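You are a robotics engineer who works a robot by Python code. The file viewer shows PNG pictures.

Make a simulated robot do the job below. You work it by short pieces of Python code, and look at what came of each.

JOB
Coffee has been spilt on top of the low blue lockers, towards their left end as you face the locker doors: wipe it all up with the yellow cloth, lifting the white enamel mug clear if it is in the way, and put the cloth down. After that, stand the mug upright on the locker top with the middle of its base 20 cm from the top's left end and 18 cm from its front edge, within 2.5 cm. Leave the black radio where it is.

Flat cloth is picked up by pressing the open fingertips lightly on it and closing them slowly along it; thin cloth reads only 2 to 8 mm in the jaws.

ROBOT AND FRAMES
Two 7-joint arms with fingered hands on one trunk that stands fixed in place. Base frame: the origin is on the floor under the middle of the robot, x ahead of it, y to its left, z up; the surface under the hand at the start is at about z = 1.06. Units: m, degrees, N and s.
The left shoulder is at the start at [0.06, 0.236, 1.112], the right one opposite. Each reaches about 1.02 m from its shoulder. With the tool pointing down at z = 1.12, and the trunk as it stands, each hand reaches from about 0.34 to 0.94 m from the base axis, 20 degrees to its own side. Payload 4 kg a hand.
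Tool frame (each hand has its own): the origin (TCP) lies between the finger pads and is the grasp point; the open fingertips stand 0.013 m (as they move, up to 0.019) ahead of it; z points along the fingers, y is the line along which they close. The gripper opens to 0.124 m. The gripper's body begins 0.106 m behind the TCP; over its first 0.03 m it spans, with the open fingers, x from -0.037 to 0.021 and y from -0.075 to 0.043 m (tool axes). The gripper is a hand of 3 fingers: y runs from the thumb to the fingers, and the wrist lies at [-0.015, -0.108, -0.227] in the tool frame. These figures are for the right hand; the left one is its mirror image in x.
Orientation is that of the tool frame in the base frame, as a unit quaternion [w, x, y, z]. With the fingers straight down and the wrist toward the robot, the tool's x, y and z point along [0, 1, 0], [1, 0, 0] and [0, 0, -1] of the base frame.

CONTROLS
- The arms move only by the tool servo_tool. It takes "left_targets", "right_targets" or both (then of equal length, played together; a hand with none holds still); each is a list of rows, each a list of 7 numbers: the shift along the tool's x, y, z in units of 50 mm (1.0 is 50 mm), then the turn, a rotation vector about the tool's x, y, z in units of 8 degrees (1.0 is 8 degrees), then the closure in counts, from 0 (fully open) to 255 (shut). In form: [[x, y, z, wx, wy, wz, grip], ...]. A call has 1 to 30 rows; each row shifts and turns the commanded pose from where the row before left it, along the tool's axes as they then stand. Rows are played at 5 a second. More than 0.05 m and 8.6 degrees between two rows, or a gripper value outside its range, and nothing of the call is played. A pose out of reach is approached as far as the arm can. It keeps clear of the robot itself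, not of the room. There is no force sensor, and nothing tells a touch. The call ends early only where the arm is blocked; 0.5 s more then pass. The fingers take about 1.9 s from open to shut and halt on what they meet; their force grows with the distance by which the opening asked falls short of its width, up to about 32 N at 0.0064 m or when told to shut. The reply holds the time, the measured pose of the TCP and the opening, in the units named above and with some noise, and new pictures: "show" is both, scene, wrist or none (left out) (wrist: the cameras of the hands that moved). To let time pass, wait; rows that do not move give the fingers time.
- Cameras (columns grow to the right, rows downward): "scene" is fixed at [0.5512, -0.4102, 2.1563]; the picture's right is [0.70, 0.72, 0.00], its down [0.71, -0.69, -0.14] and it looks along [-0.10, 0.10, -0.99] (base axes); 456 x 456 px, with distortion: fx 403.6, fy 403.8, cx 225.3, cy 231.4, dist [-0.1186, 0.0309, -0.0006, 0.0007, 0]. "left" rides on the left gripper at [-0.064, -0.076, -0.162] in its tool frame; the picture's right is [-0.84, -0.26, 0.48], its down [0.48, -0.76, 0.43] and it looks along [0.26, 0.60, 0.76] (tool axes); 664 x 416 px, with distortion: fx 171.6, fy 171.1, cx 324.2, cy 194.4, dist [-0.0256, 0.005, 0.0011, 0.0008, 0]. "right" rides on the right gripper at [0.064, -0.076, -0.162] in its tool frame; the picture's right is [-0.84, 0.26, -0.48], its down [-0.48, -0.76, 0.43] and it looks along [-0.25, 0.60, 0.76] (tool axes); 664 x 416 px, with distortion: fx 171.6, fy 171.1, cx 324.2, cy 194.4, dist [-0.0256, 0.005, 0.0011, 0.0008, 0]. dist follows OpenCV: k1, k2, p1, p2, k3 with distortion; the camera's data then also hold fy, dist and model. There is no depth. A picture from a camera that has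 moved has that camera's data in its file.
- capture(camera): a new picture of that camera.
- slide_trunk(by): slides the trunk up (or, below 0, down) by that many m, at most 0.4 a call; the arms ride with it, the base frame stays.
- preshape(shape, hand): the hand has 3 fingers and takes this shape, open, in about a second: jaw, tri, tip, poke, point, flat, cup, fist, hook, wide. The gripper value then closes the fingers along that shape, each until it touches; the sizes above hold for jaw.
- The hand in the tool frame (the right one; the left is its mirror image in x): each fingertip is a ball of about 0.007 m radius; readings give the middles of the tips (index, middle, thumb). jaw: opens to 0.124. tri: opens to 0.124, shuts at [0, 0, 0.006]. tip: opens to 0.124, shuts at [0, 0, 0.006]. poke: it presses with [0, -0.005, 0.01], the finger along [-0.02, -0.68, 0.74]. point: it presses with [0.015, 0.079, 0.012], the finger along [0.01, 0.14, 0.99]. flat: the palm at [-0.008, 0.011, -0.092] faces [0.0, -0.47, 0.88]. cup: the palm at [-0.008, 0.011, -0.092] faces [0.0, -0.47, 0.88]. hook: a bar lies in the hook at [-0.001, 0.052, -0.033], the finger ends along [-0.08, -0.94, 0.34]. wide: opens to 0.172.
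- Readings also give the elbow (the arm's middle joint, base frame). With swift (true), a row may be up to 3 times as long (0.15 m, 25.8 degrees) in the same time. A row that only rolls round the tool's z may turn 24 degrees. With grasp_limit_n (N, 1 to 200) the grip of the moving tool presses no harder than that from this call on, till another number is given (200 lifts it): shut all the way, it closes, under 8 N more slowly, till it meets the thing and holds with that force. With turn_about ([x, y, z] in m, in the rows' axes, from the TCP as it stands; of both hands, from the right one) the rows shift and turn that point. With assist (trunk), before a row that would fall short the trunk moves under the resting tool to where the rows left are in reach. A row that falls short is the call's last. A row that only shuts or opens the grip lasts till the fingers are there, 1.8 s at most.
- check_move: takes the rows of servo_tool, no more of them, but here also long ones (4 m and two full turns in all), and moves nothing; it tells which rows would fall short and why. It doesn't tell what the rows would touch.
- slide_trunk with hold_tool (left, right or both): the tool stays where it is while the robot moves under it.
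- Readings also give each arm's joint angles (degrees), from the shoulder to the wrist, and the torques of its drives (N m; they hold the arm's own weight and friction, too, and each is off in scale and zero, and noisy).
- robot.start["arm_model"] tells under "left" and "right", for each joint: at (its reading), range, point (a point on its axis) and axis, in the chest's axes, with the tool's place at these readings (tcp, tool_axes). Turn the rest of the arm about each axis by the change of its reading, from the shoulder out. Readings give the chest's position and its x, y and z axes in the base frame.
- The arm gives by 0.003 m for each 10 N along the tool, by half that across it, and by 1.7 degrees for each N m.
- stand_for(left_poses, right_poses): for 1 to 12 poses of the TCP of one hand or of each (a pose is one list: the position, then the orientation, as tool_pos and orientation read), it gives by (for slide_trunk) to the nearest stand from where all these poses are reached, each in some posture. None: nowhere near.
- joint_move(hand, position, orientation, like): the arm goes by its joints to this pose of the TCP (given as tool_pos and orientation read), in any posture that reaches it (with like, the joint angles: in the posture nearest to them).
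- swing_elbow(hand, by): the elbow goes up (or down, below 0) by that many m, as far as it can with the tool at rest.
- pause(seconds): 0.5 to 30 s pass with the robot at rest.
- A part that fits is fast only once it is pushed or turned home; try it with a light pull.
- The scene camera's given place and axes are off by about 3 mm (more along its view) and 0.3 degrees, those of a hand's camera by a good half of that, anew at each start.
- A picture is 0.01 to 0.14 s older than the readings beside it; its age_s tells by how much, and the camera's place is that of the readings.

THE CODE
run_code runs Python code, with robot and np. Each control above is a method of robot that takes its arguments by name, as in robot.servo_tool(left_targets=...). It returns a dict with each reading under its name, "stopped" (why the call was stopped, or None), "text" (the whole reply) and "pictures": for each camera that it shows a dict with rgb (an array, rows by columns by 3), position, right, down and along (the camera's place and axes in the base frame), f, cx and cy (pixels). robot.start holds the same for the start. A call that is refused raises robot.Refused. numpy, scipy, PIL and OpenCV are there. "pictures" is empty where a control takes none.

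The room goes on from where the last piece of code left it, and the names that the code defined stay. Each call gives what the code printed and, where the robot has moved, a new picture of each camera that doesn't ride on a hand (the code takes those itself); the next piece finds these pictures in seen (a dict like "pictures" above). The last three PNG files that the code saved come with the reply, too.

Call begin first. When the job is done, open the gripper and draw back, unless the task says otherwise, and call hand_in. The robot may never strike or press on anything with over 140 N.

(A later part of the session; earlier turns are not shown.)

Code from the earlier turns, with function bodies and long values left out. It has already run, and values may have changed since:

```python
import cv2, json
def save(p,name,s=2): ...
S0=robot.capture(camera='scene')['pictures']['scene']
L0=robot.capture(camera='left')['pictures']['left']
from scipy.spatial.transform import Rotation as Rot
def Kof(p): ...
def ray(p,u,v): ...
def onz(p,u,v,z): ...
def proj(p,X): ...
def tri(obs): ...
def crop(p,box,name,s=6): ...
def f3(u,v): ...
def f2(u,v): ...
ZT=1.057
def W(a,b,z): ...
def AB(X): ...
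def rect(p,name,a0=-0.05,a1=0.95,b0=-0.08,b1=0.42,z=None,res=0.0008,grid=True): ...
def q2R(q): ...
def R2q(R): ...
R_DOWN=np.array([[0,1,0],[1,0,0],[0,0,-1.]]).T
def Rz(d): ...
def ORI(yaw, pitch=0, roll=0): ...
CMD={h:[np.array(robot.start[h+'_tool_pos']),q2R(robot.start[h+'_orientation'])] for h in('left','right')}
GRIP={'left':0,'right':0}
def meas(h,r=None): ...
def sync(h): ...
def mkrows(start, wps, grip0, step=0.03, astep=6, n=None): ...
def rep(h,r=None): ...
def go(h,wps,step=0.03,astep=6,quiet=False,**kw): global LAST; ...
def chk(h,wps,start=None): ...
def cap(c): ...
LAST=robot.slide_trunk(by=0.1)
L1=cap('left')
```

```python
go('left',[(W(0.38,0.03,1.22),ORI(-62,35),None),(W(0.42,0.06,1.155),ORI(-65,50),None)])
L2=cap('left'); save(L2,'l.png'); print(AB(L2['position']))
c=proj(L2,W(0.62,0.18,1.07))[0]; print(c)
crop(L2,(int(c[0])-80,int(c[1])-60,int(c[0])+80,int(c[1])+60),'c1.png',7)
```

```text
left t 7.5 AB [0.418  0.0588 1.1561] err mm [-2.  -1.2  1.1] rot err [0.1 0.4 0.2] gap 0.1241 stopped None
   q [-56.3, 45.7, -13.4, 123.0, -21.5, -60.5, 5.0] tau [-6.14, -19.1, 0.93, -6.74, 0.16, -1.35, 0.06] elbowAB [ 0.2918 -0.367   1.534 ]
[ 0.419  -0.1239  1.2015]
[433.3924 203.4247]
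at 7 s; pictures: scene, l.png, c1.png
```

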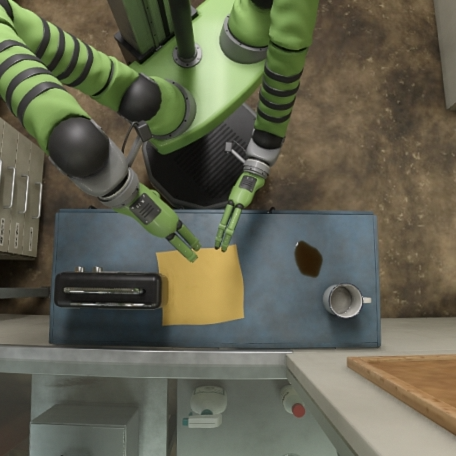

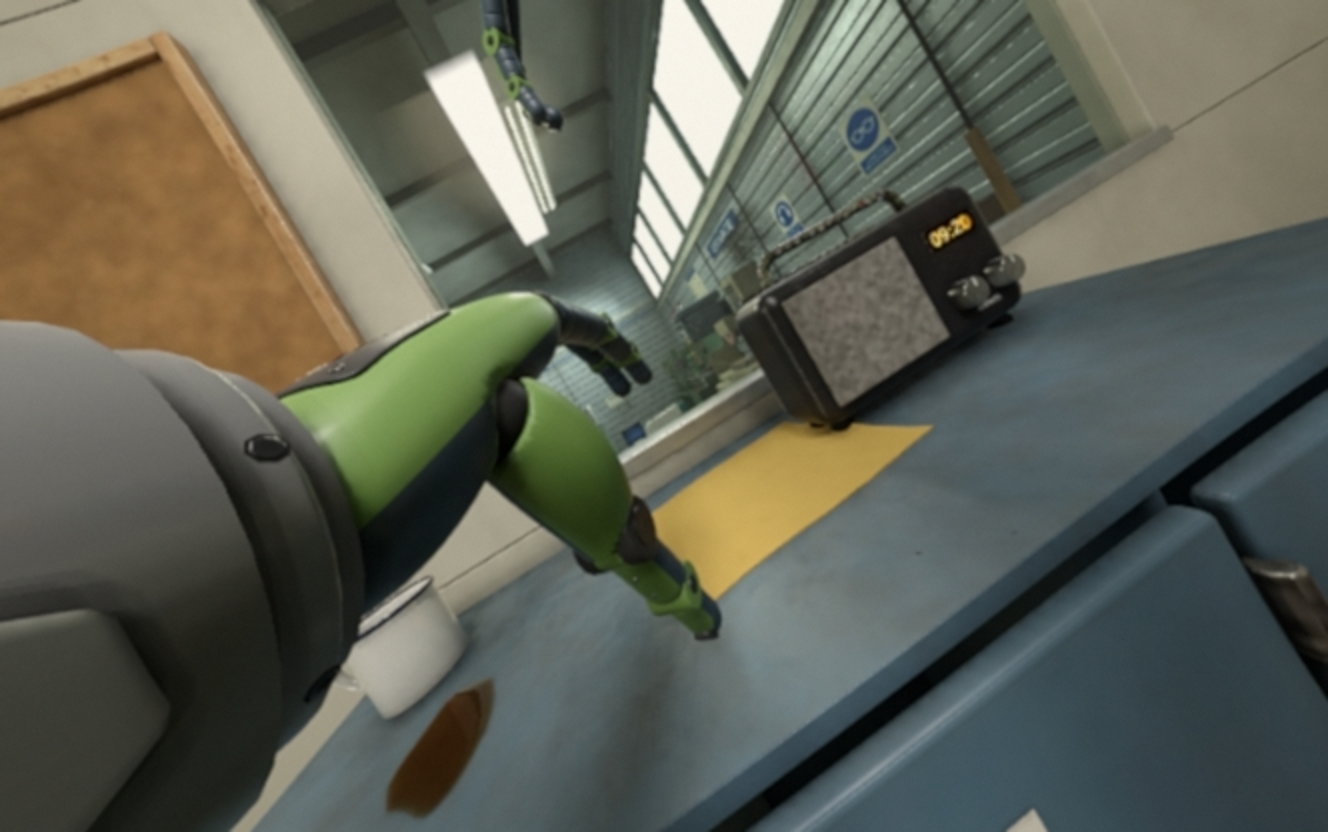

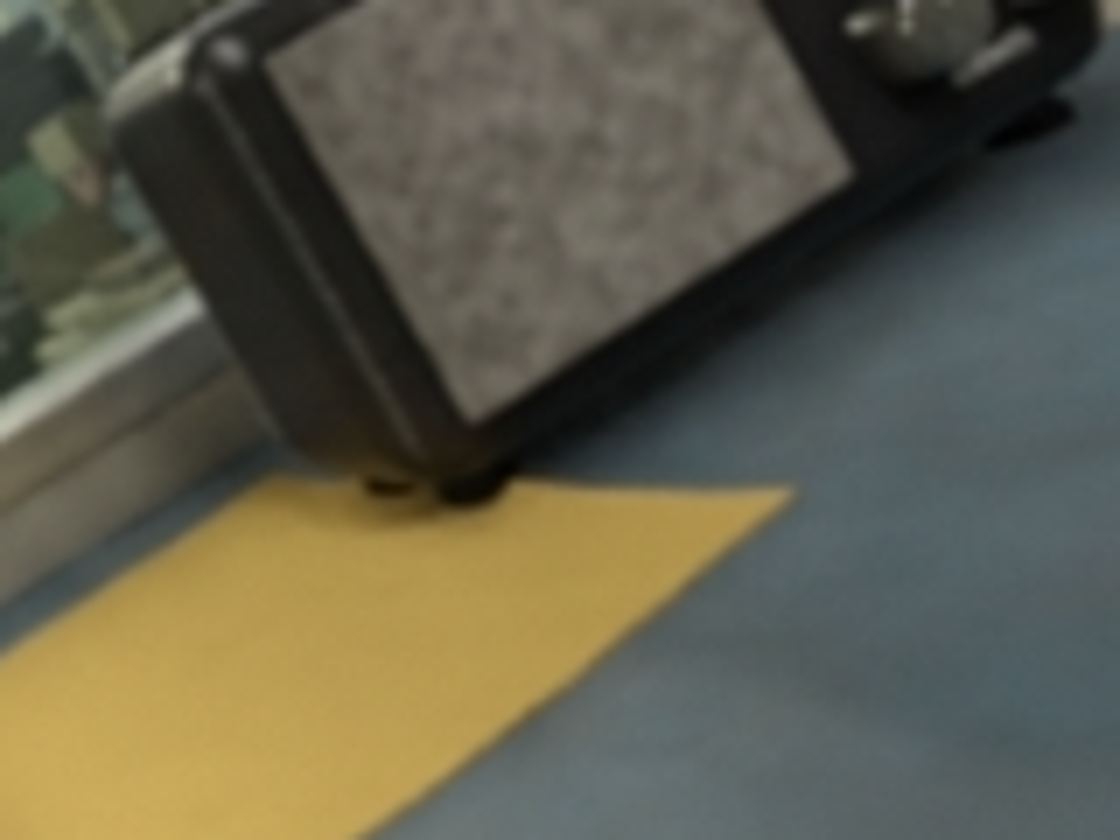

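```python
rect(L2,'rl.png',a0=0.5,a1=0.9,b0=0.08,b1=0.35,res=0.0004)
x0,y0=int(c[0])-80,int(c[1])-60
def f7(u,v): return (x0+(u+.5)/7-.5,y0+(v+.5)/7-.5)
for n,uv in dict(footFL_bottom=(470,505),footFL_l=(438,492),footFL_r=(505,482),footBL=(390,495),footBL_l=(365,485),footFR=(1030,140),cornerc3=(795,488),cornerc4=(270,478)).items():
    print(n,AB(onz(L2,*f7(*uv),ZT+0.001)))
def g7(u,v): return (390+(u+.5)/7-.5,60+(v+.5)/7-.5)
for n,(A,B) in dict(grilleTL=((267,62),(490,297)),grilleBL=((475,422),(493,632)),grilleBR=((853,172),(887,352)),c3=((795,488),(755,728)),c4=((270,478),(195,547))).items():
    X,e=tri([(L2,*f7(*A)),(L1,*g7(*B))]);print(n,AB(X),e)
X,e=tri([(L2,*f2(765,260)),(L1,*f2(905,130)),(S0,*f3(425,872))]);print('handle left',AB(X),e)
X,e=tri([(L2,*f2(890,195)),(L1,*f2(1078,5)),(S0,*f3(198,872))]);print('handle right',AB(X),e)
```

```text
footFL_bottom [0.5948 0.1988 1.058 ]
footFL_l [0.5988 0.2186 1.058 ]
footFL_r [0.6075 0.1987 1.058 ]
footBL [0.594  0.2371 1.058 ]
footBL_l [0.5973 0.2559 1.058 ]
footFR [0.8086 0.1946 1.058 ]
cornerc3 [0.617 0.115 1.058]
cornerc4 [0.5936 0.3153 1.058 ]
grilleTL [0.5895 0.1674 1.1975] [0.0005, 0.0005]
grilleBL [0.585  0.162  1.0912] [0.0019, 0.0019]
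grilleBR [0.7155 0.1623 1.092 ] [0.0008, 0.0008]
c3 [0.6079 0.1048 1.0641] [0.0006, 0.0006]
c4 [0.5867 0.2984 1.0635] [0.0002, 0.0002]
handle left [0.6165 0.208  1.2424] [0.0047, 0.001, 0.0051]
handle right [0.7895 0.2138 1.2359] [0.0033, 0.004, 0.0015]
at 7 s; pictures: rl.png
```

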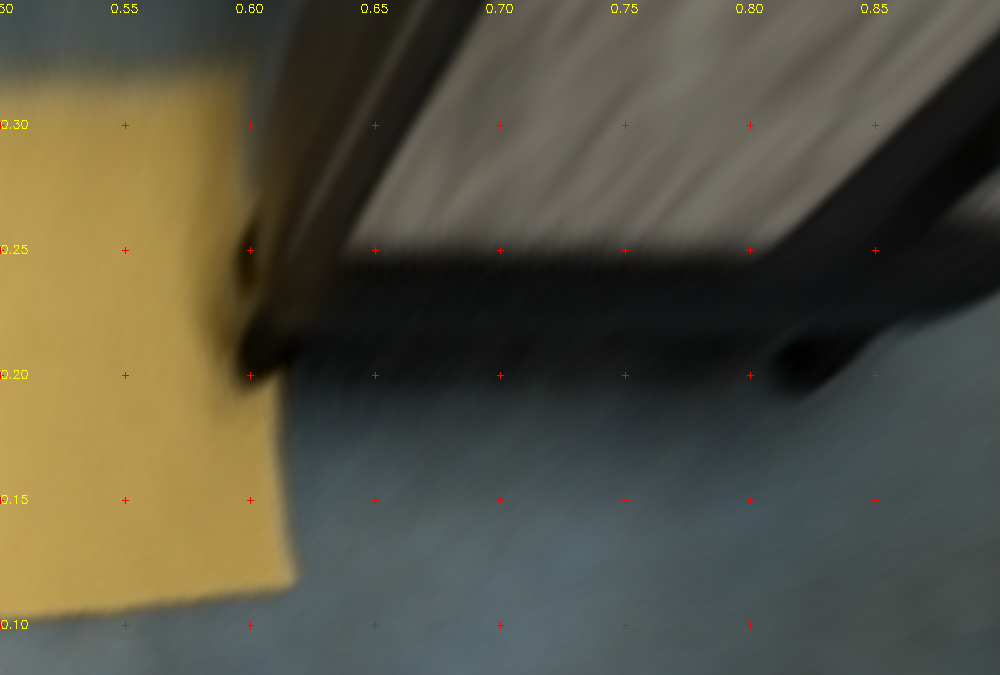

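```python
go('left',[(W(0.36,0.02,1.22),ORI(-62,35),None),(W(0.15,-0.02,1.24),ORI(-60,25),None)])
go('right',[(W(0.465,0.12,1.33),ORI(-45),None),(W(0.465,0.195,1.20),ORI(-45),None)])
CAL=[]
for g in (0,30,60,90,120,150,180,210,235,255):
    r=go('right',[(None,None,g,2)],quiet=True)
    CAL.append((g,r['right_finger_gap'],np.array(r['right_fingertips'])))
    print(g,r['right_finger_gap'],r['right_fingertips'])
go('right',[(None,None,0)])
L3=cap('left');R3=cap('right');save(L3,'l.png');save(R3,'r.png')
```

```text
left t 10.8 AB [ 0.1483 -0.0219  1.2398] err mm [-1.7 -1.9 -0.2] rot err [-0.   0.2  0. ] gap 0.1241 stopped None
   q [-29.7, 20.4, -9.6, 112.5, -101.7, -24.4, 68.4] tau [-7.92, -14.55, 2.98, -9.26, 0.65, -0.44, 0.02] elbowAB [ 0.1675 -0.524   1.5817]
right t 14.9 AB [0.4656 0.1946 1.2031] err mm [ 0.6 -0.4  3.1] rot err [-0.1 -0.  -0.3] gap 0.124 stopped None
   q [21.2, -1.8, 13.3, 121.0, -65.4, 41.6, 76.4] tau [-3.44, -12.16, 4.21, -6.56, -0.29, -0.22, -0.08] elbowAB [ 0.723  -0.1519  1.5857]
0 0.124 [[0.0085, 0.0687, 0.0046], [-0.0086, 0.0684, 0.0054], [0.0001, -0.0691, 0.0016]]
30 0.1022 [[0.0076, 0.0607, 0.0053], [-0.0093, 0.0617, 0.0044], [-0.0001, -0.061, 0.0041]]
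60 0.0936 [[0.0085, 0.0546, 0.0049], [-0.0096, 0.0545, 0.0052], [-0.0001, -0.0559, 0.006]]
90 0.0775 [[0.0076, 0.0439, 0.0052], [-0.0089, 0.0449, 0.0053], [0.0004, -0.0448, 0.0055]]
120 0.0648 [[0.0079, 0.0391, 0.0046], [-0.0084, 0.04, 0.005], [-0.0001, -0.0409, 0.0059]]
150 0.0512 [[0.0073, 0.0316, 0.0049], [-0.0089, 0.0332, 0.0061], [0.0001, -0.0332, 0.0071]]
180 0.0348 [[0.008, 0.0239, 0.0061], [-0.0088, 0.0254, 0.0053], [-0.0006, -0.0237, 0.008]]
210 0.0203 [[0.0083, 0.018, 0.0051], [-0.0092, 0.0185, 0.0047], [-0.0007, -0.0177, 0.0082]]
235 0.0087 [[0.008, 0.0119, 0.0057], [-0.009, 0.0119, 0.0049], [0.0002, -0.0102, 0.0077]]
255 0.0 [[0.0076, 0.0035, 0.0041], [-0.0093, 0.0051, 0.005], [-0.0016, -0.0003, 0.007]]
right t 32.4 AB [0.4656 0.1946 1.203 ] err mm [ 0.6 -0.4  3. ] rot err [-0.1 -0.  -0.3] gap 0.1169 stopped None
   q [21.2, -1.8, 13.3, 121.0, -65.4, 41.6, 76.4] tau [-3.24, -11.79, 4.16, -6.75, -0.39, -0.28, -0.06] elbowAB [ 0.723  -0.1519  1.5857]
at 32 s; pictures: scene, l.png, r.png
```

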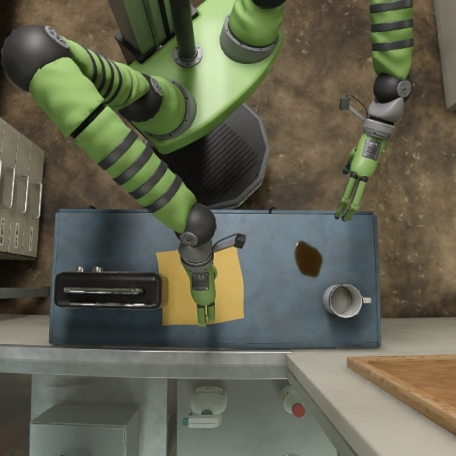

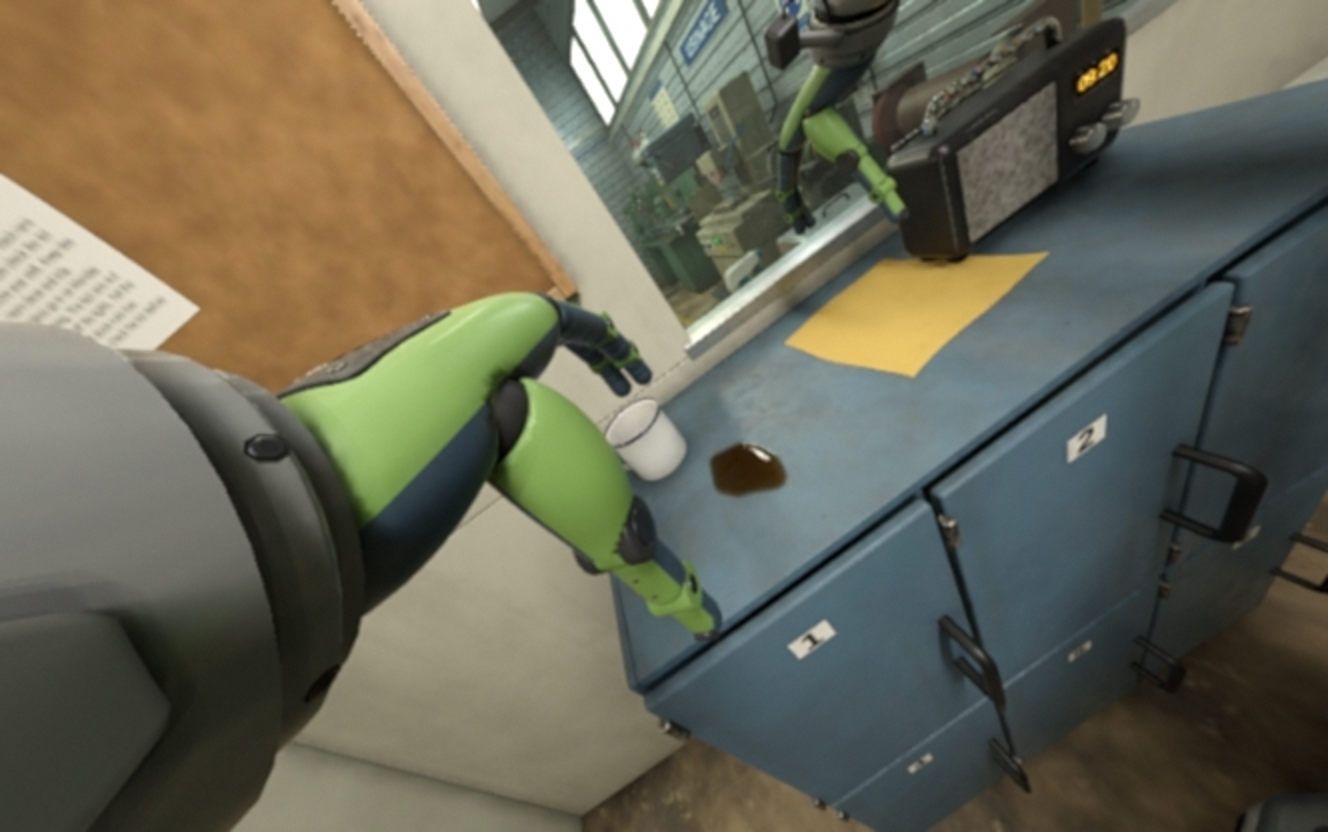

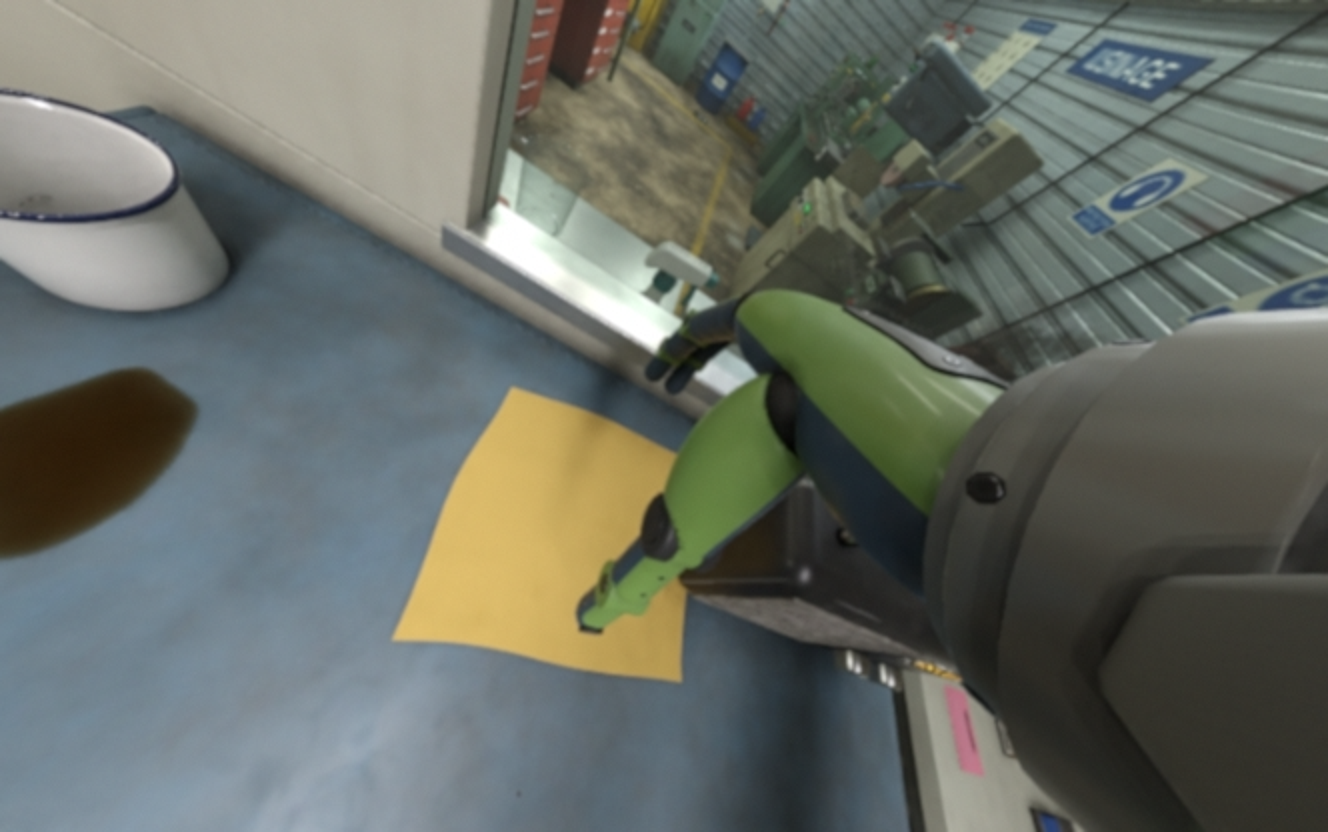

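```python
print('c1',[AB(x) if i==0 else x for i,x in enumerate(tri([(R3,*f2(392,640)),(L3,*f2(914,377)),(L1,*f2(826,470)),(L0,*f2(1102,429)),(S0,*f3(709,733))]))])
print('c2',[AB(x) if i==0 else x for i,x in enumerate(tri([(R3,*f2(513,386)),(L3,*f2(785,344)),(L1,*f2(719,376)),(L0,*f2(1083,245)),(S0,*f3(733,953))]))])
print('c3',[AB(x) if i==0 else x for i,x in enumerate(tri([(R3,*f2(682,682)),(L3,*f2(1048,252)),(L1,*f2(996,327)),(L2,*f2(933,427)),(S0,*f3(469,758))]))])
sync('right');sync('left')
go('right',[(W(0.465,0.195,1.095),ORI(-45),0)],step=0.02)
for z in (1.088,1.083,1.080,1.078,1.076,1.074):
    r=go('right',[(W(0.465,0.195,z),None,0,2)]); print('   cmd',z,r['right_fingertips'])
L4=cap('left');R4=cap('right');crop(L4,(370,90,540,210),'c1.png',6);save(R4,'r.png')
```

```text
c1 [array([0.3944, 0.083 , 1.059 ]), [0.0017, 0.0004, 0.0006, 0.0005, 0.0014]]
c2 [array([0.3733, 0.2813, 1.057 ]), [0.0008, 0.001, 0.0011, 0.0015, 0.0016]]
c3 [array([0.6118, 0.1082, 1.0597]), [0.002, 0.0012, 0.0008, 0.0011, 0.0017]]
right t 36.1 AB [0.4651 0.1957 1.0937] err mm [ 0.1  0.7 -1.3] rot err [-0.1 -0.1 -0.3] gap 0.1169 stopped None
   q [22.7, 7.9, 9.9, 128.4, -90.3, 35.1, 102.1] tau [-3.79, -14.16, 3.93, -5.15, -0.41, -0.05, -0.04] elbowAB [ 0.6993 -0.0948  1.5652]
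right t 36.8 AB [0.464  0.1951 1.0869] err mm [-1.   0.1 -1.1] rot err [-0.1 -0.1 -0.3] gap 0.1169 stopped None
   q [22.7, 8.7, 9.7, 128.7, -91.9, 35.1, 104.0] tau [-4.36, -13.97, 4.24, -5.48, -0.4, 0.13, -0.03] elbowAB [ 0.6936 -0.0918  1.5653]
   cmd 1.088 [[0.0076, 0.0694, 0.0052], [-0.0091, 0.069, 0.0054], [-0.0002, -0.0698, 0.0023]]
right t 37.6 AB [0.4637 0.1939 1.0807] err mm [-1.3 -1.1 -2.3] rot err [-0.1 -0.1 -0.3] gap 0.1169 stopped None
   q [22.7, 9.2, 9.5, 129.0, -93.5, 35.0, 105.5] tau [-4.21, -13.99, 4.11, -4.92, -0.41, 0.17, -0.01] elbowAB [ 0.6957 -0.0843  1.5657]
   cmd 1.083 [[0.0076, 0.0694, 0.0052], [-0.0091, 0.069, 0.0054], [-0.0002, -0.0698, 0.0023]]
right t 38.3 AB [0.4649 0.195  1.0781] err mm [-0.1 -0.  -1.9] rot err [-0.1  0.1 -0. ] gap 0.1169 stopped None
   q [22.8, 9.6, 9.4, 129.1, -94.2, 34.9, 106.3] tau [-4.16, -14.09, 3.91, -5.32, -0.41, 0.15, -0.01] elbowAB [ 0.691  -0.086   1.5627]
   cmd 1.08 [[0.0076, 0.0694, 0.0052], [-0.0091, 0.069, 0.0054], [-0.0002, -0.0698, 0.0023]]
right t 39.0 AB [0.4632 0.1957 1.0757] err mm [-1.8  0.7 -2.3] rot err [ 0.  -0.1 -0.2] gap 0.1169 stopped None
   q [22.8, 9.8, 9.4, 129.2, -94.8, 34.9, 106.8] tau [-3.81, -14.1, 3.94, -5.19, -0.4, 0.09, -0.01] elbowAB [ 0.689  -0.0823  1.5624]
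   cmd 1.078 [[0.0076, 0.0694, 0.0052], [-0.0091, 0.069, 0.0054], [-0.0002, -0.0698, 0.0023]]
right t 39.7 AB [0.4638 0.1939 1.074 ] err mm [-1.2 -1.1 -2. ] rot err [ 0.  -0.1 -0.2] gap 0.1169 stopped None
   q [22.9, 10.0, 9.3, 129.3, -95.4, 34.9, 107.4] tau [-4.41, -14.28, 4.1, -4.89, -0.41, 0.19, -0.02] elbowAB [ 0.691  -0.0828  1.5613]
   cmd 1.076 [[0.0076, 0.0694, 0.0052], [-0.0091, 0.069, 0.0054], [-0.0002, -0.0698, 0.0023]]
right t 40.2 AB [0.4625 0.1956 1.0737] err mm [-2.5  0.6 -0.3] rot err [ 0.   0.  -0.2] gap 0.1168 stopped None
   q [22.9, 10.2, 9.3, 129.3, -95.6, 34.9, 107.7] tau [-4.02, -14.13, 3.93, -4.82, -0.38, 0.17, -0.01] elbowAB [ 0.6914 -0.0806  1.5612]
   cmd 1.074 [[0.0076, 0.0694, 0.0052], [-0.0091, 0.069, 0.0054], [-0.0002, -0.0698, 0.0023]]
at 40 s; pictures: scene, c1.png, r.png
```

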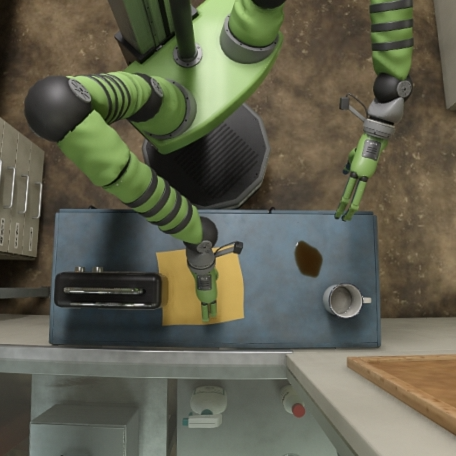

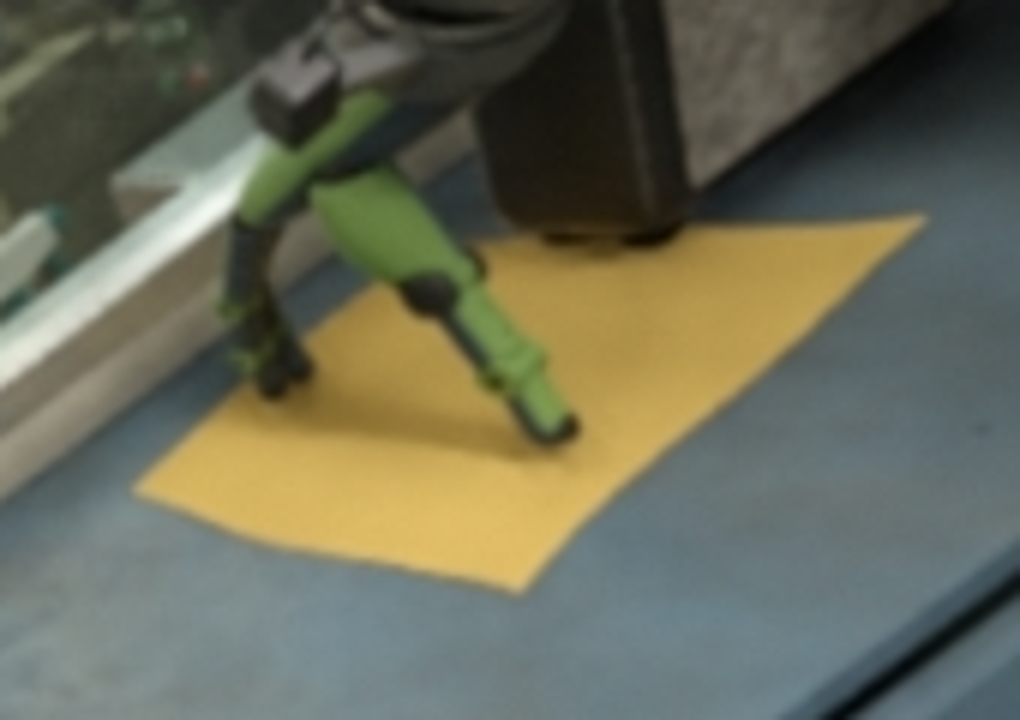

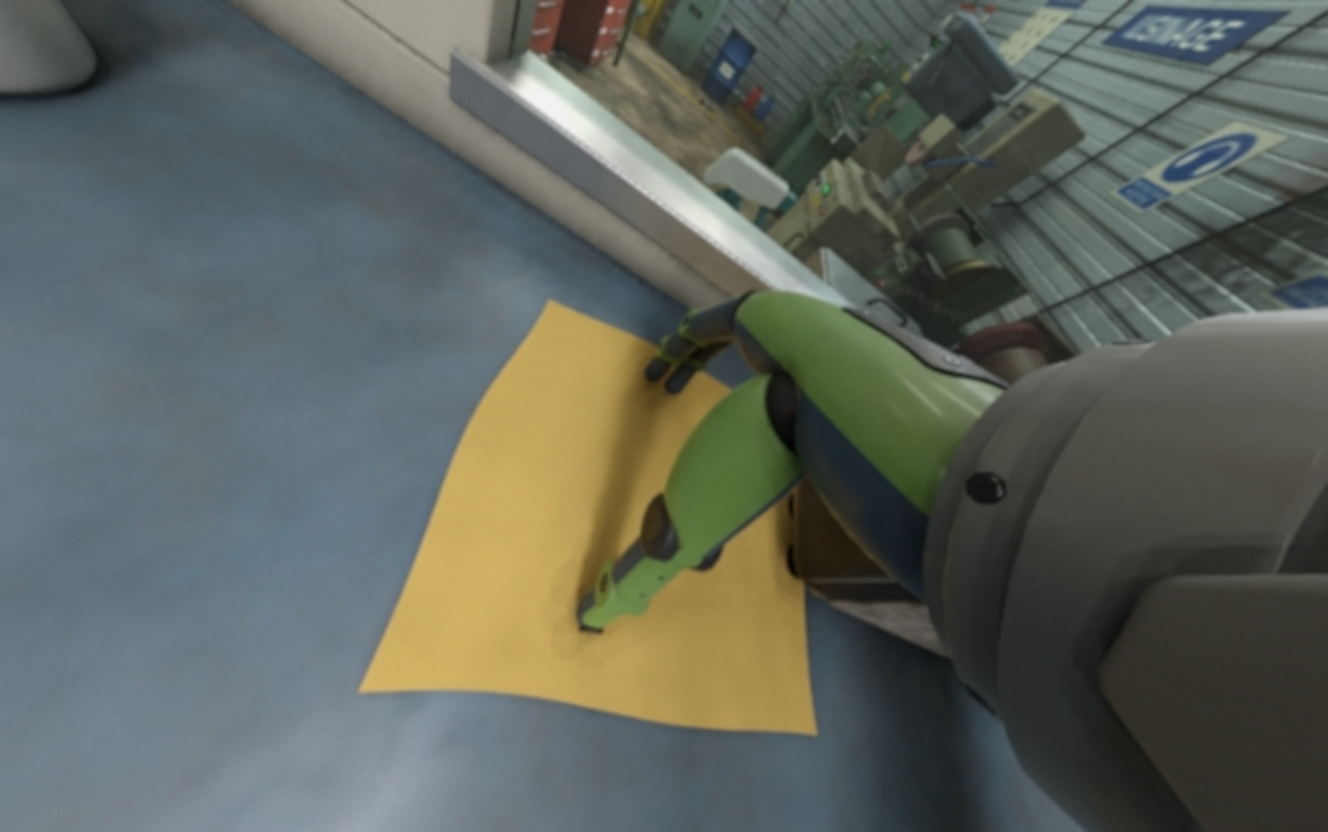

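```python
for z in (1.072,1.070,1.068):
    r=go('right',[(W(0.465,0.195,z),None,0,2)]); print('   cmd',z,r['right_fingertips'])
L4=cap('left');R4=cap('right');crop(L4,(370,90,540,210),'c1.png',6);crop(R4,(220,130,420,380),'c2.png',4)
```

```text
right t 42.9 AB [0.4625 0.1951 1.0734] err mm [-2.5  0.1  1.4] rot err [-0.6 -0.  -0.2] gap 0.1175 stopped None
   q [22.8, 10.2, 9.2, 129.6, -96.7, 35.0, 108.7] tau [-3.01, -12.9, 3.09, -3.65, -0.08, 0.2, -0.04] elbowAB [ 0.6924 -0.0798  1.5626]
   cmd 1.072 [[0.0076, 0.0694, 0.0052], [-0.0094, 0.07, 0.0047], [-0.0002, -0.0698, 0.0023]]
right t 43.8 AB [0.4652 0.1953 1.0722] err mm [0.2 0.3 2.2] rot err [-0.8 -0.1  0.2] gap 0.1171 stopped None
   q [22.8, 10.4, 9.2, 129.7, -97.4, 35.4, 109.8] tau [-3.15, -11.38, 2.81, -2.52, 0.15, -0.02, -0.02] elbowAB [ 0.6878 -0.0795  1.5592]
   cmd 1.07 [[0.0076, 0.0694, 0.0052], [-0.0095, 0.0696, 0.0035], [-0.0002, -0.0698, 0.0023]]
right t 44.6 AB [0.4649 0.1953 1.0719] err mm [-0.1  0.3  3.9] rot err [-0.9 -0.1  0.2] gap 0.1172 stopped None
   q [22.7, 10.6, 9.2, 129.7, -97.9, 35.7, 110.3] tau [-2.4, -9.89, 2.55, -1.6, 0.45, -0.41, -0.07] elbowAB [ 0.6899 -0.0791  1.5617]
   cmd 1.068 [[0.0076, 0.0694, 0.0052], [-0.0095, 0.0696, 0.0035], [-0.0002, -0.0698, 0.0023]]
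at 45 s; pictures: scene, c1.png, c2.png
```

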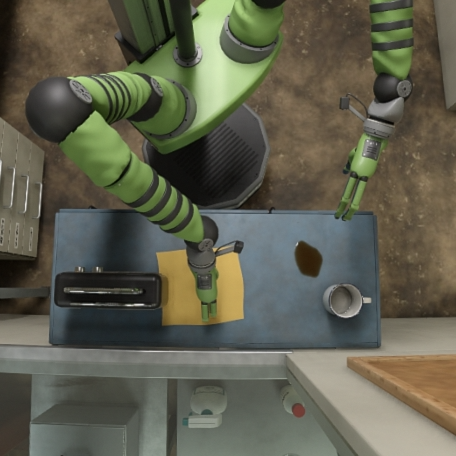

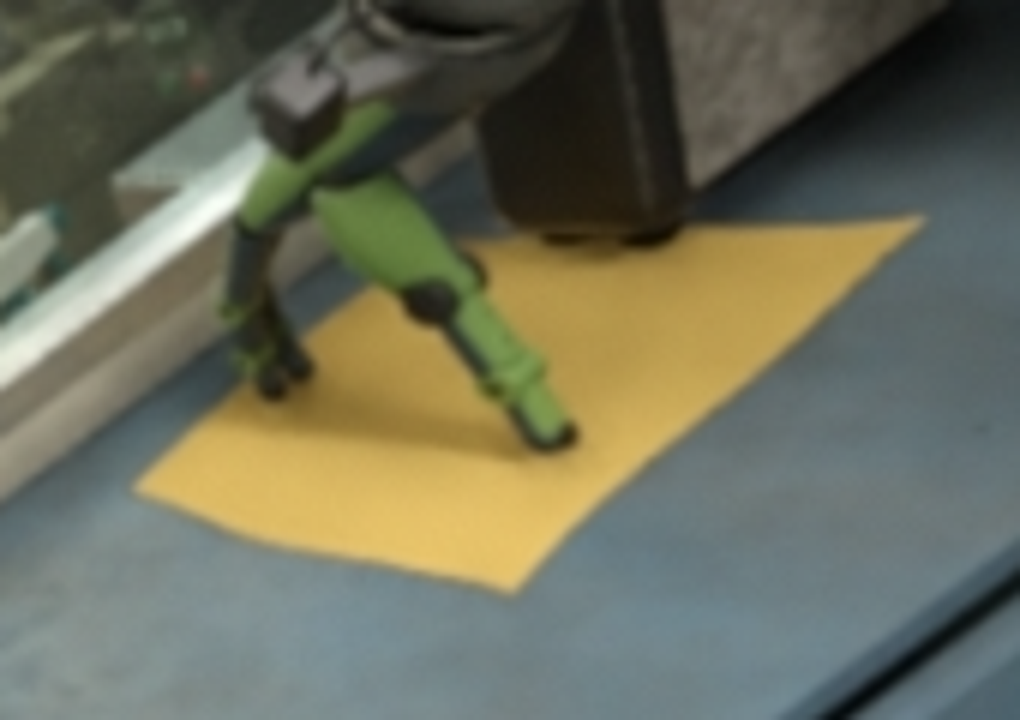

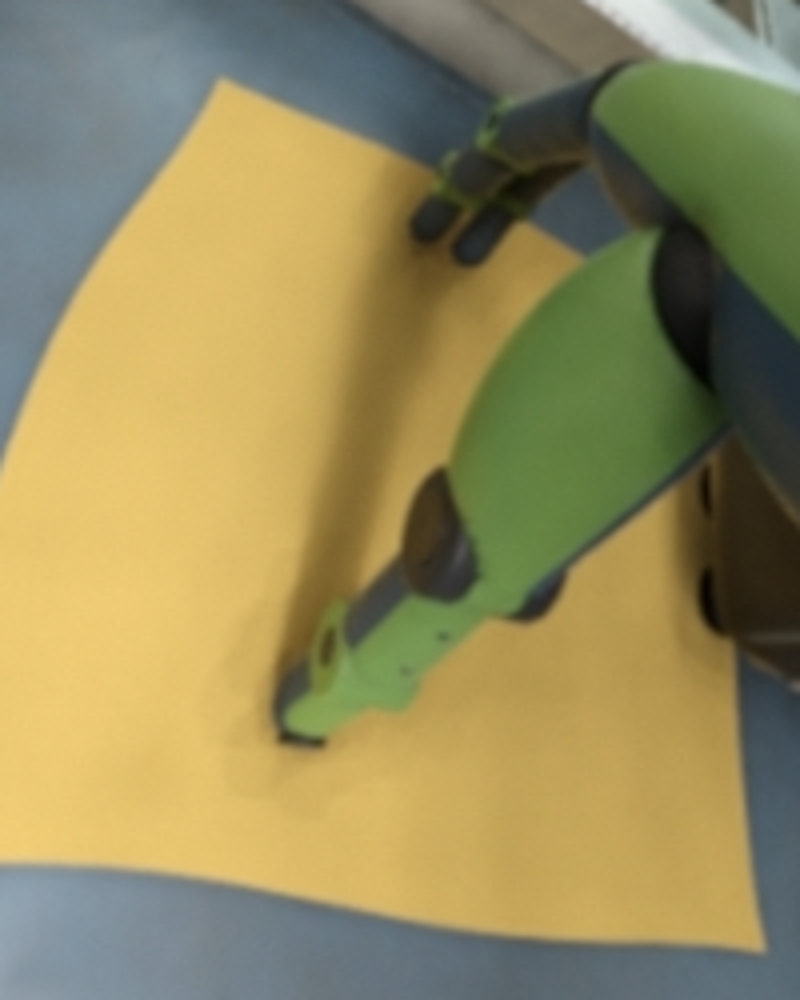

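```python
S1=cap('scene')
r=go('right',[(W(0.465,0.195,1.070),None,120,10)]); print(r['right_fingertips'])
R5=cap('right');crop(R5,(180,130,420,380),'c2.png',4)
r=go('right',[(W(0.465,0.195,1.072),None,255,11),(None,None,255,3)]); print(r['right_fingertips'])
L4=cap('left');R4=cap('right');crop(L4,(370,90,540,210),'c1.png',6);crop(R4,(180,130,420,380),'c3.png',4)
```

```text
right t 50.4 AB [0.4632 0.193  1.0726] err mm [-1.8 -2.   2.6] rot err [0.1 0.  0.2] gap 0.0705 stopped None
   q [22.8, 10.3, 9.2, 129.1, -95.0, 34.9, 107.4] tau [-1.59, -10.59, 2.0, -2.37, 0.07, 0.08, -0.2] elbowAB [ 0.6858 -0.0808  1.5599]
[[0.0083, 0.0401, 0.0034], [-0.0101, 0.04, 0.0037], [-0.0004, -0.0449, 0.0055]]
right t 56.4 AB [0.4639 0.1944 1.0746] err mm [-1.1 -0.6  2.6] rot err [-0.1 -0.   0.2] gap 0.0019 stopped None
   q [22.7, 10.2, 9.2, 129.1, -95.1, 35.2, 107.6] tau [-2.31, -10.19, 2.46, -1.5, 0.4, -0.12, -0.19] elbowAB [ 0.6902 -0.081   1.5627]
[[0.0047, 0.0073, 0.0044], [-0.0101, 0.0091, 0.0042], [-0.0031, -0.0038, 0.0064]]
at 56 s; pictures: scene, c2.png, c1.png, c3.png
```

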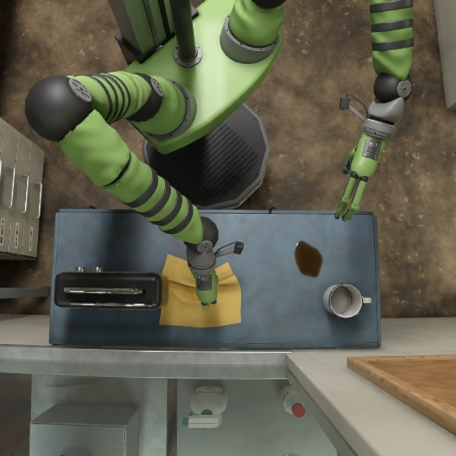

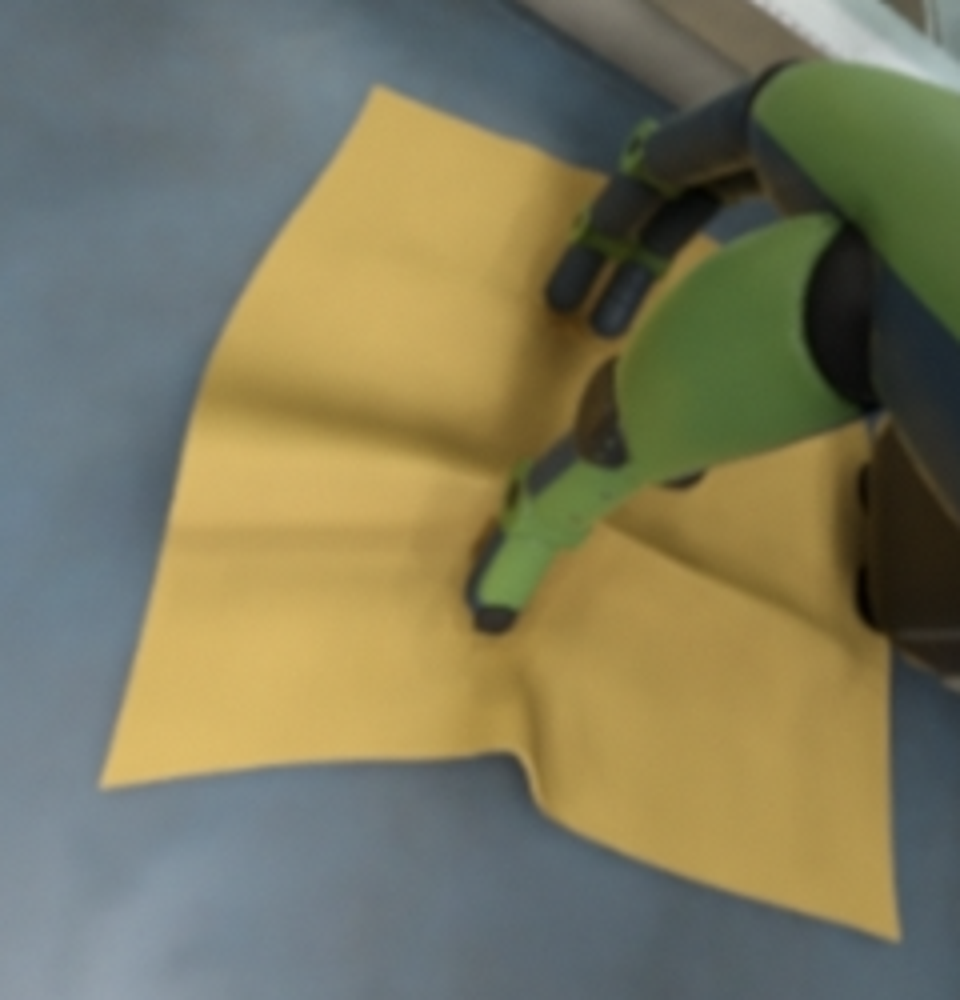

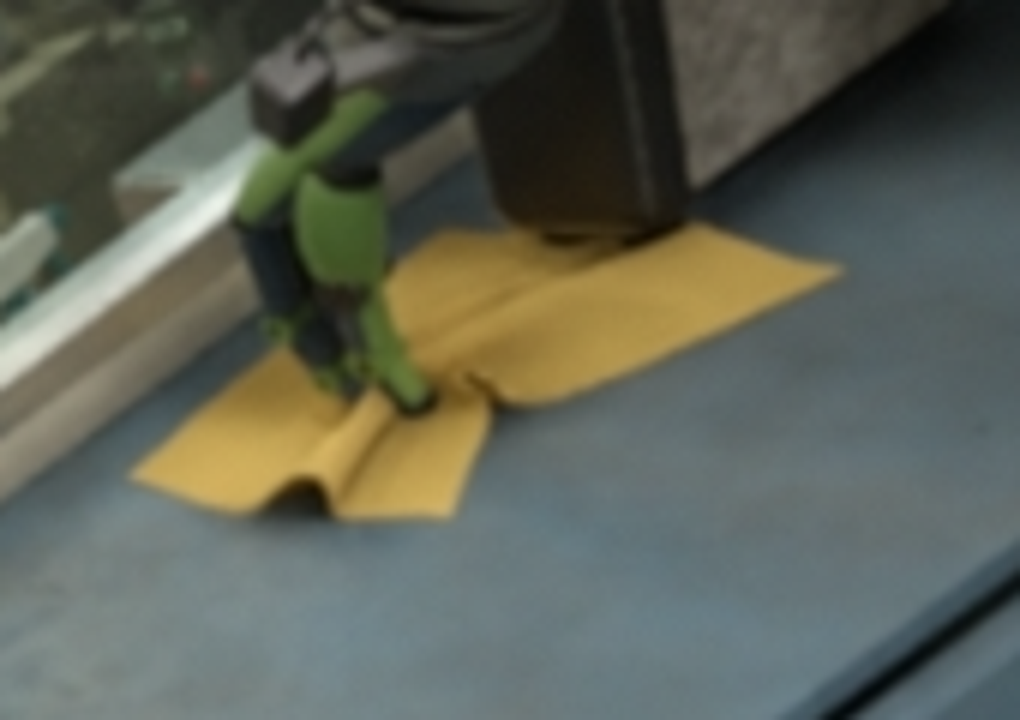

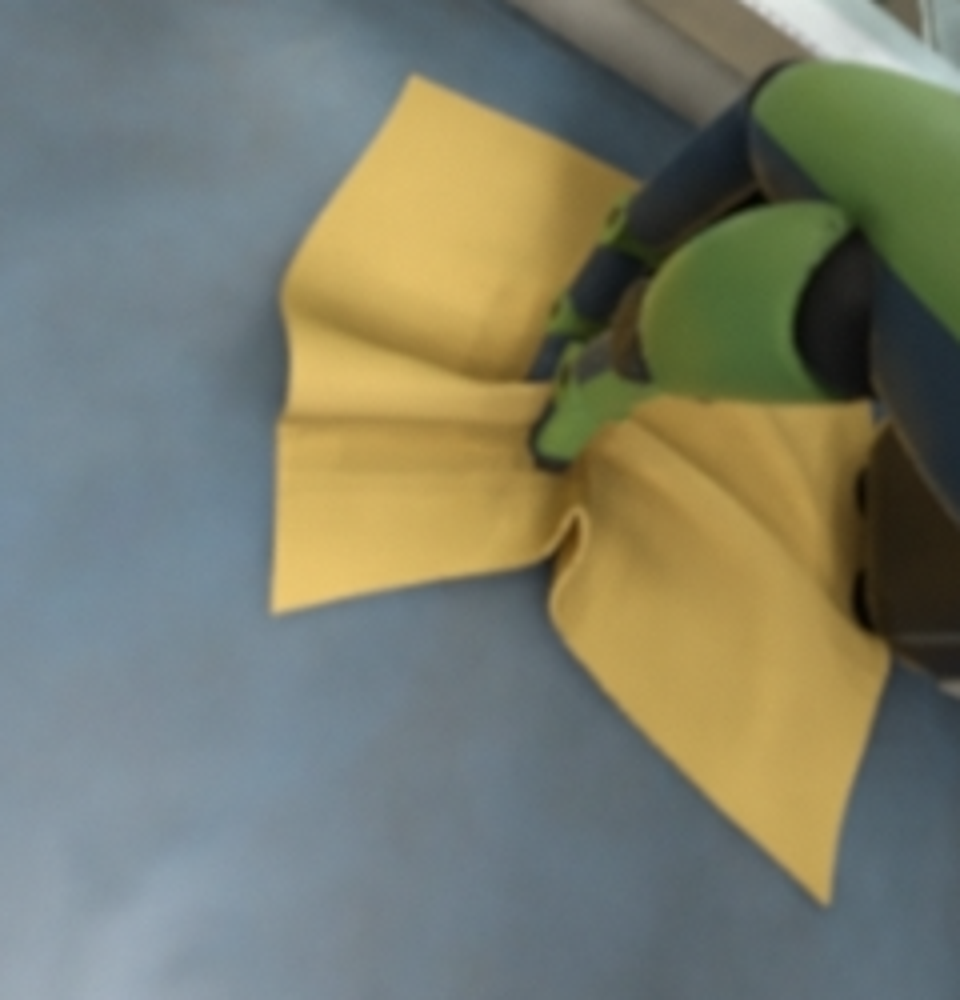

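```python
def gray(p): return cv2.cvtColor(np.array(p['rgb']).astype(np.uint8),cv2.COLOR_RGB2GRAY).astype(np.float32)
def shift(pa,pb,box):
    a=gray(pa)[box[1]:box[3],box[0]:box[2]];b=gray(pb)[box[1]:box[3],box[0]:box[2]]
    M=np.eye(2,3,dtype=np.float32)
    cc,M=cv2.findTransformECC(a,b,M,cv2.MOTION_TRANSLATION,(3,100,1e-5),None,3)
    return M[:,2],cc
RB=(476,45,530,110)
print(shift(L3,L4,RB), 'px per cm', proj(L3,W(0.58,0.165,1.15))-proj(L3,W(0.59,0.165,1.15)))
r=go('right',[(W(0.465,0.195,1.080),None,255,2)])
for i in range(1,7):
    r=go('right',[(W(0.465-0.006*i,0.195,1.080),None,255,3)])
    Lx=cap('left'); s,cc=shift(L3,Lx,RB); print('  radio shift px',s,cc)
    if np.linalg.norm(s)>0.7: break
Rx=cap('right');crop(Lx,(370,90,540,210),'c1.png',6);crop(Rx,(180,130,460,380),'c3.png',4)
```

```text
(array([-0.5959,  0.5584], dtype=float32), 0.8854193941617191) px per cm [[-3.4802  2.6022]]
right t 57.1 AB [0.4655 0.1948 1.0783] err mm [ 0.5 -0.2 -1.7] rot err [ 0.  -0.1  0.3] gap 0.0021 stopped None
   q [22.6, 9.5, 9.3, 129.1, -93.7, 35.2, 106.2] tau [-4.31, -14.76, 4.26, -4.99, -0.25, 0.03, -0.08] elbowAB [ 0.6934 -0.0847  1.5662]
right t 58.0 AB [0.459  0.1937 1.0778] err mm [-0.  -1.3 -2.2] rot err [ 0.  -0.1  0.6] gap 0.0021 stopped None
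   q [22.2, 10.1, 9.6, 128.7, -93.4, 35.8, 106.5] tau [-5.89, -14.05, 5.8, -5.4, -0.49, -0.5, 0.12] elbowAB [ 0.6869 -0.0812  1.5634]
  radio shift px [-0.6896  0.4859] 0.8946328343446787
at 58 s; pictures: scene, c1.png, c3.png
```

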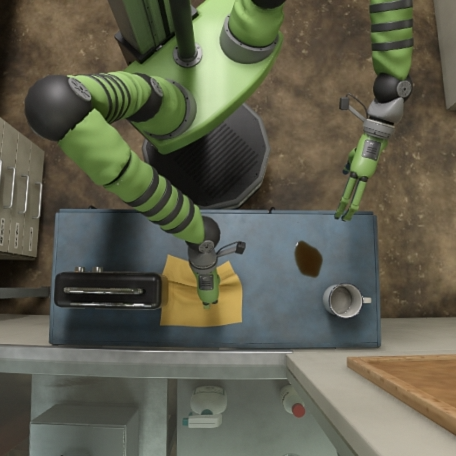

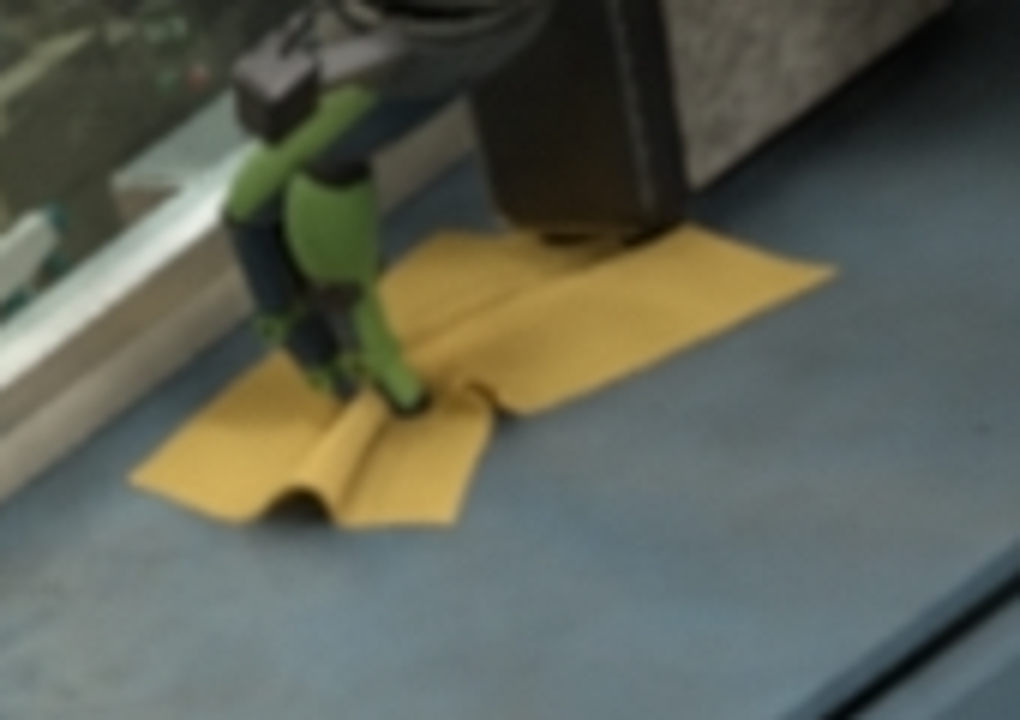

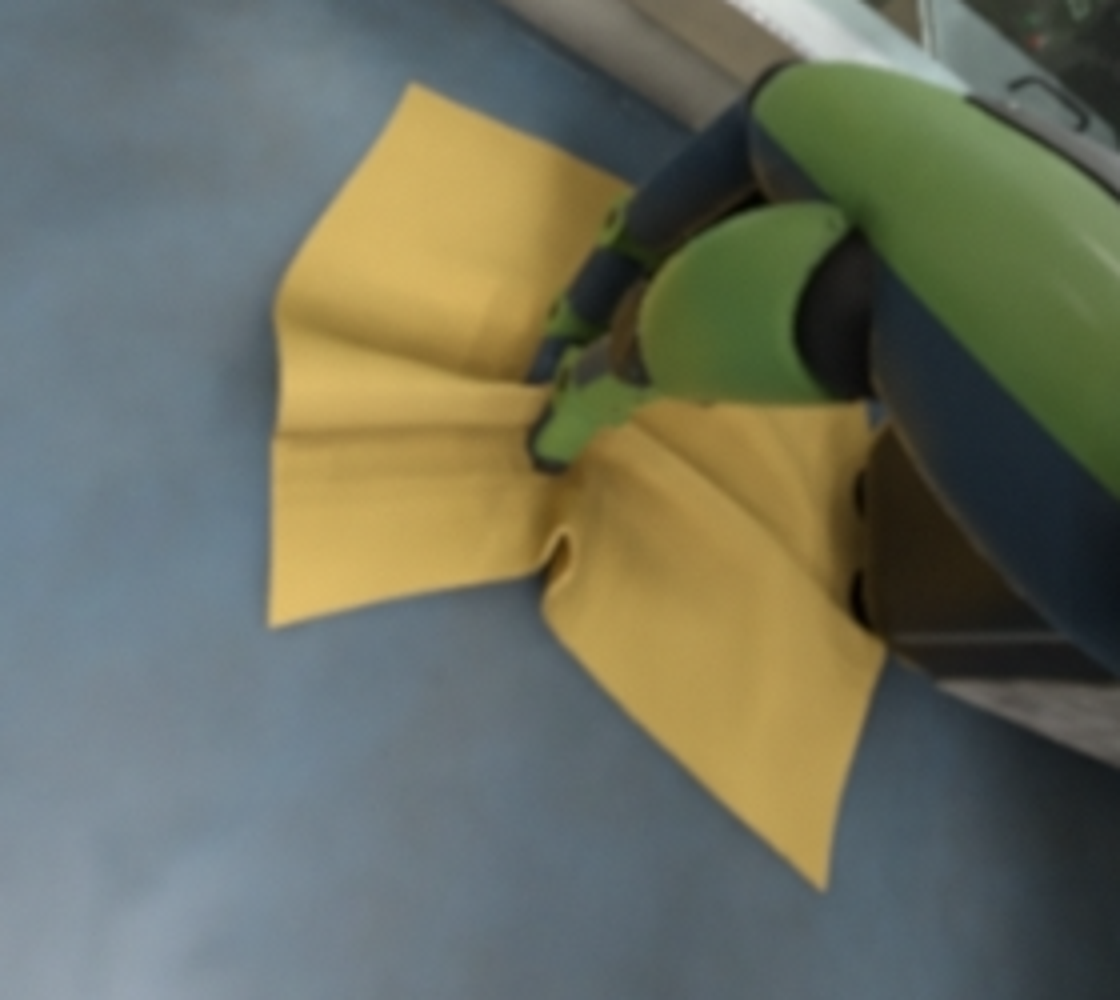

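```python
Sx=cap('scene')
for nm,bx in dict(radio=(52,262,150,312),knobs=(70,260,105,276),mug=(318,280,375,322)).items():
    print(nm,shift(S0,Sx,bx),shift(S1,Sx,bx))
for nm,bx in dict(disp=(532,20,566,50),knobs=(528,45,575,80),grille=(490,50,530,95),door=(520,195,570,240)).items():
    print(nm,shift(L3,L4,bx),shift(L4,Lx,bx))
```

```text
radio (array([0.3517, 0.0295], dtype=float32), 0.8154657877801926) (array([-0.0229,  0.009 ], dtype=float32), 0.9857237785682552)
knobs (array([-0.3236,  0.2461], dtype=float32), 0.8577951412340097) (array([0.0511, 0.048 ], dtype=float32), 0.9985898589708861)
mug (array([0.0128, 0.0599], dtype=float32), 0.9865669549251169) (array([0.0177, 0.0104], dtype=float32), 0.9993496281220984)
disp (array([-0.208 ,  0.3182], dtype=float32), 0.989019301346663) (array([-0.007 , -0.0683], dtype=float32), 0.9980528685584535)
knobs (array([0.1783, 0.35  ], dtype=float32), 0.9693146844467687) (array([-0.0679, -0.0571], dtype=float32), 0.9994041718419704)
grille (array([-0.2471,  0.1202], dtype=float32), 0.85813071803909) (array([-0.1029,  0.0284], dtype=float32), 0.9979128235038685)
door (array([-0.0757, -0.0494], dtype=float32), 0.9988212390838586) (array([0.0406, 0.185 ], dtype=float32), 0.9953530291344248)
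at 58 s; pictures: none, as the robot has not moved
```

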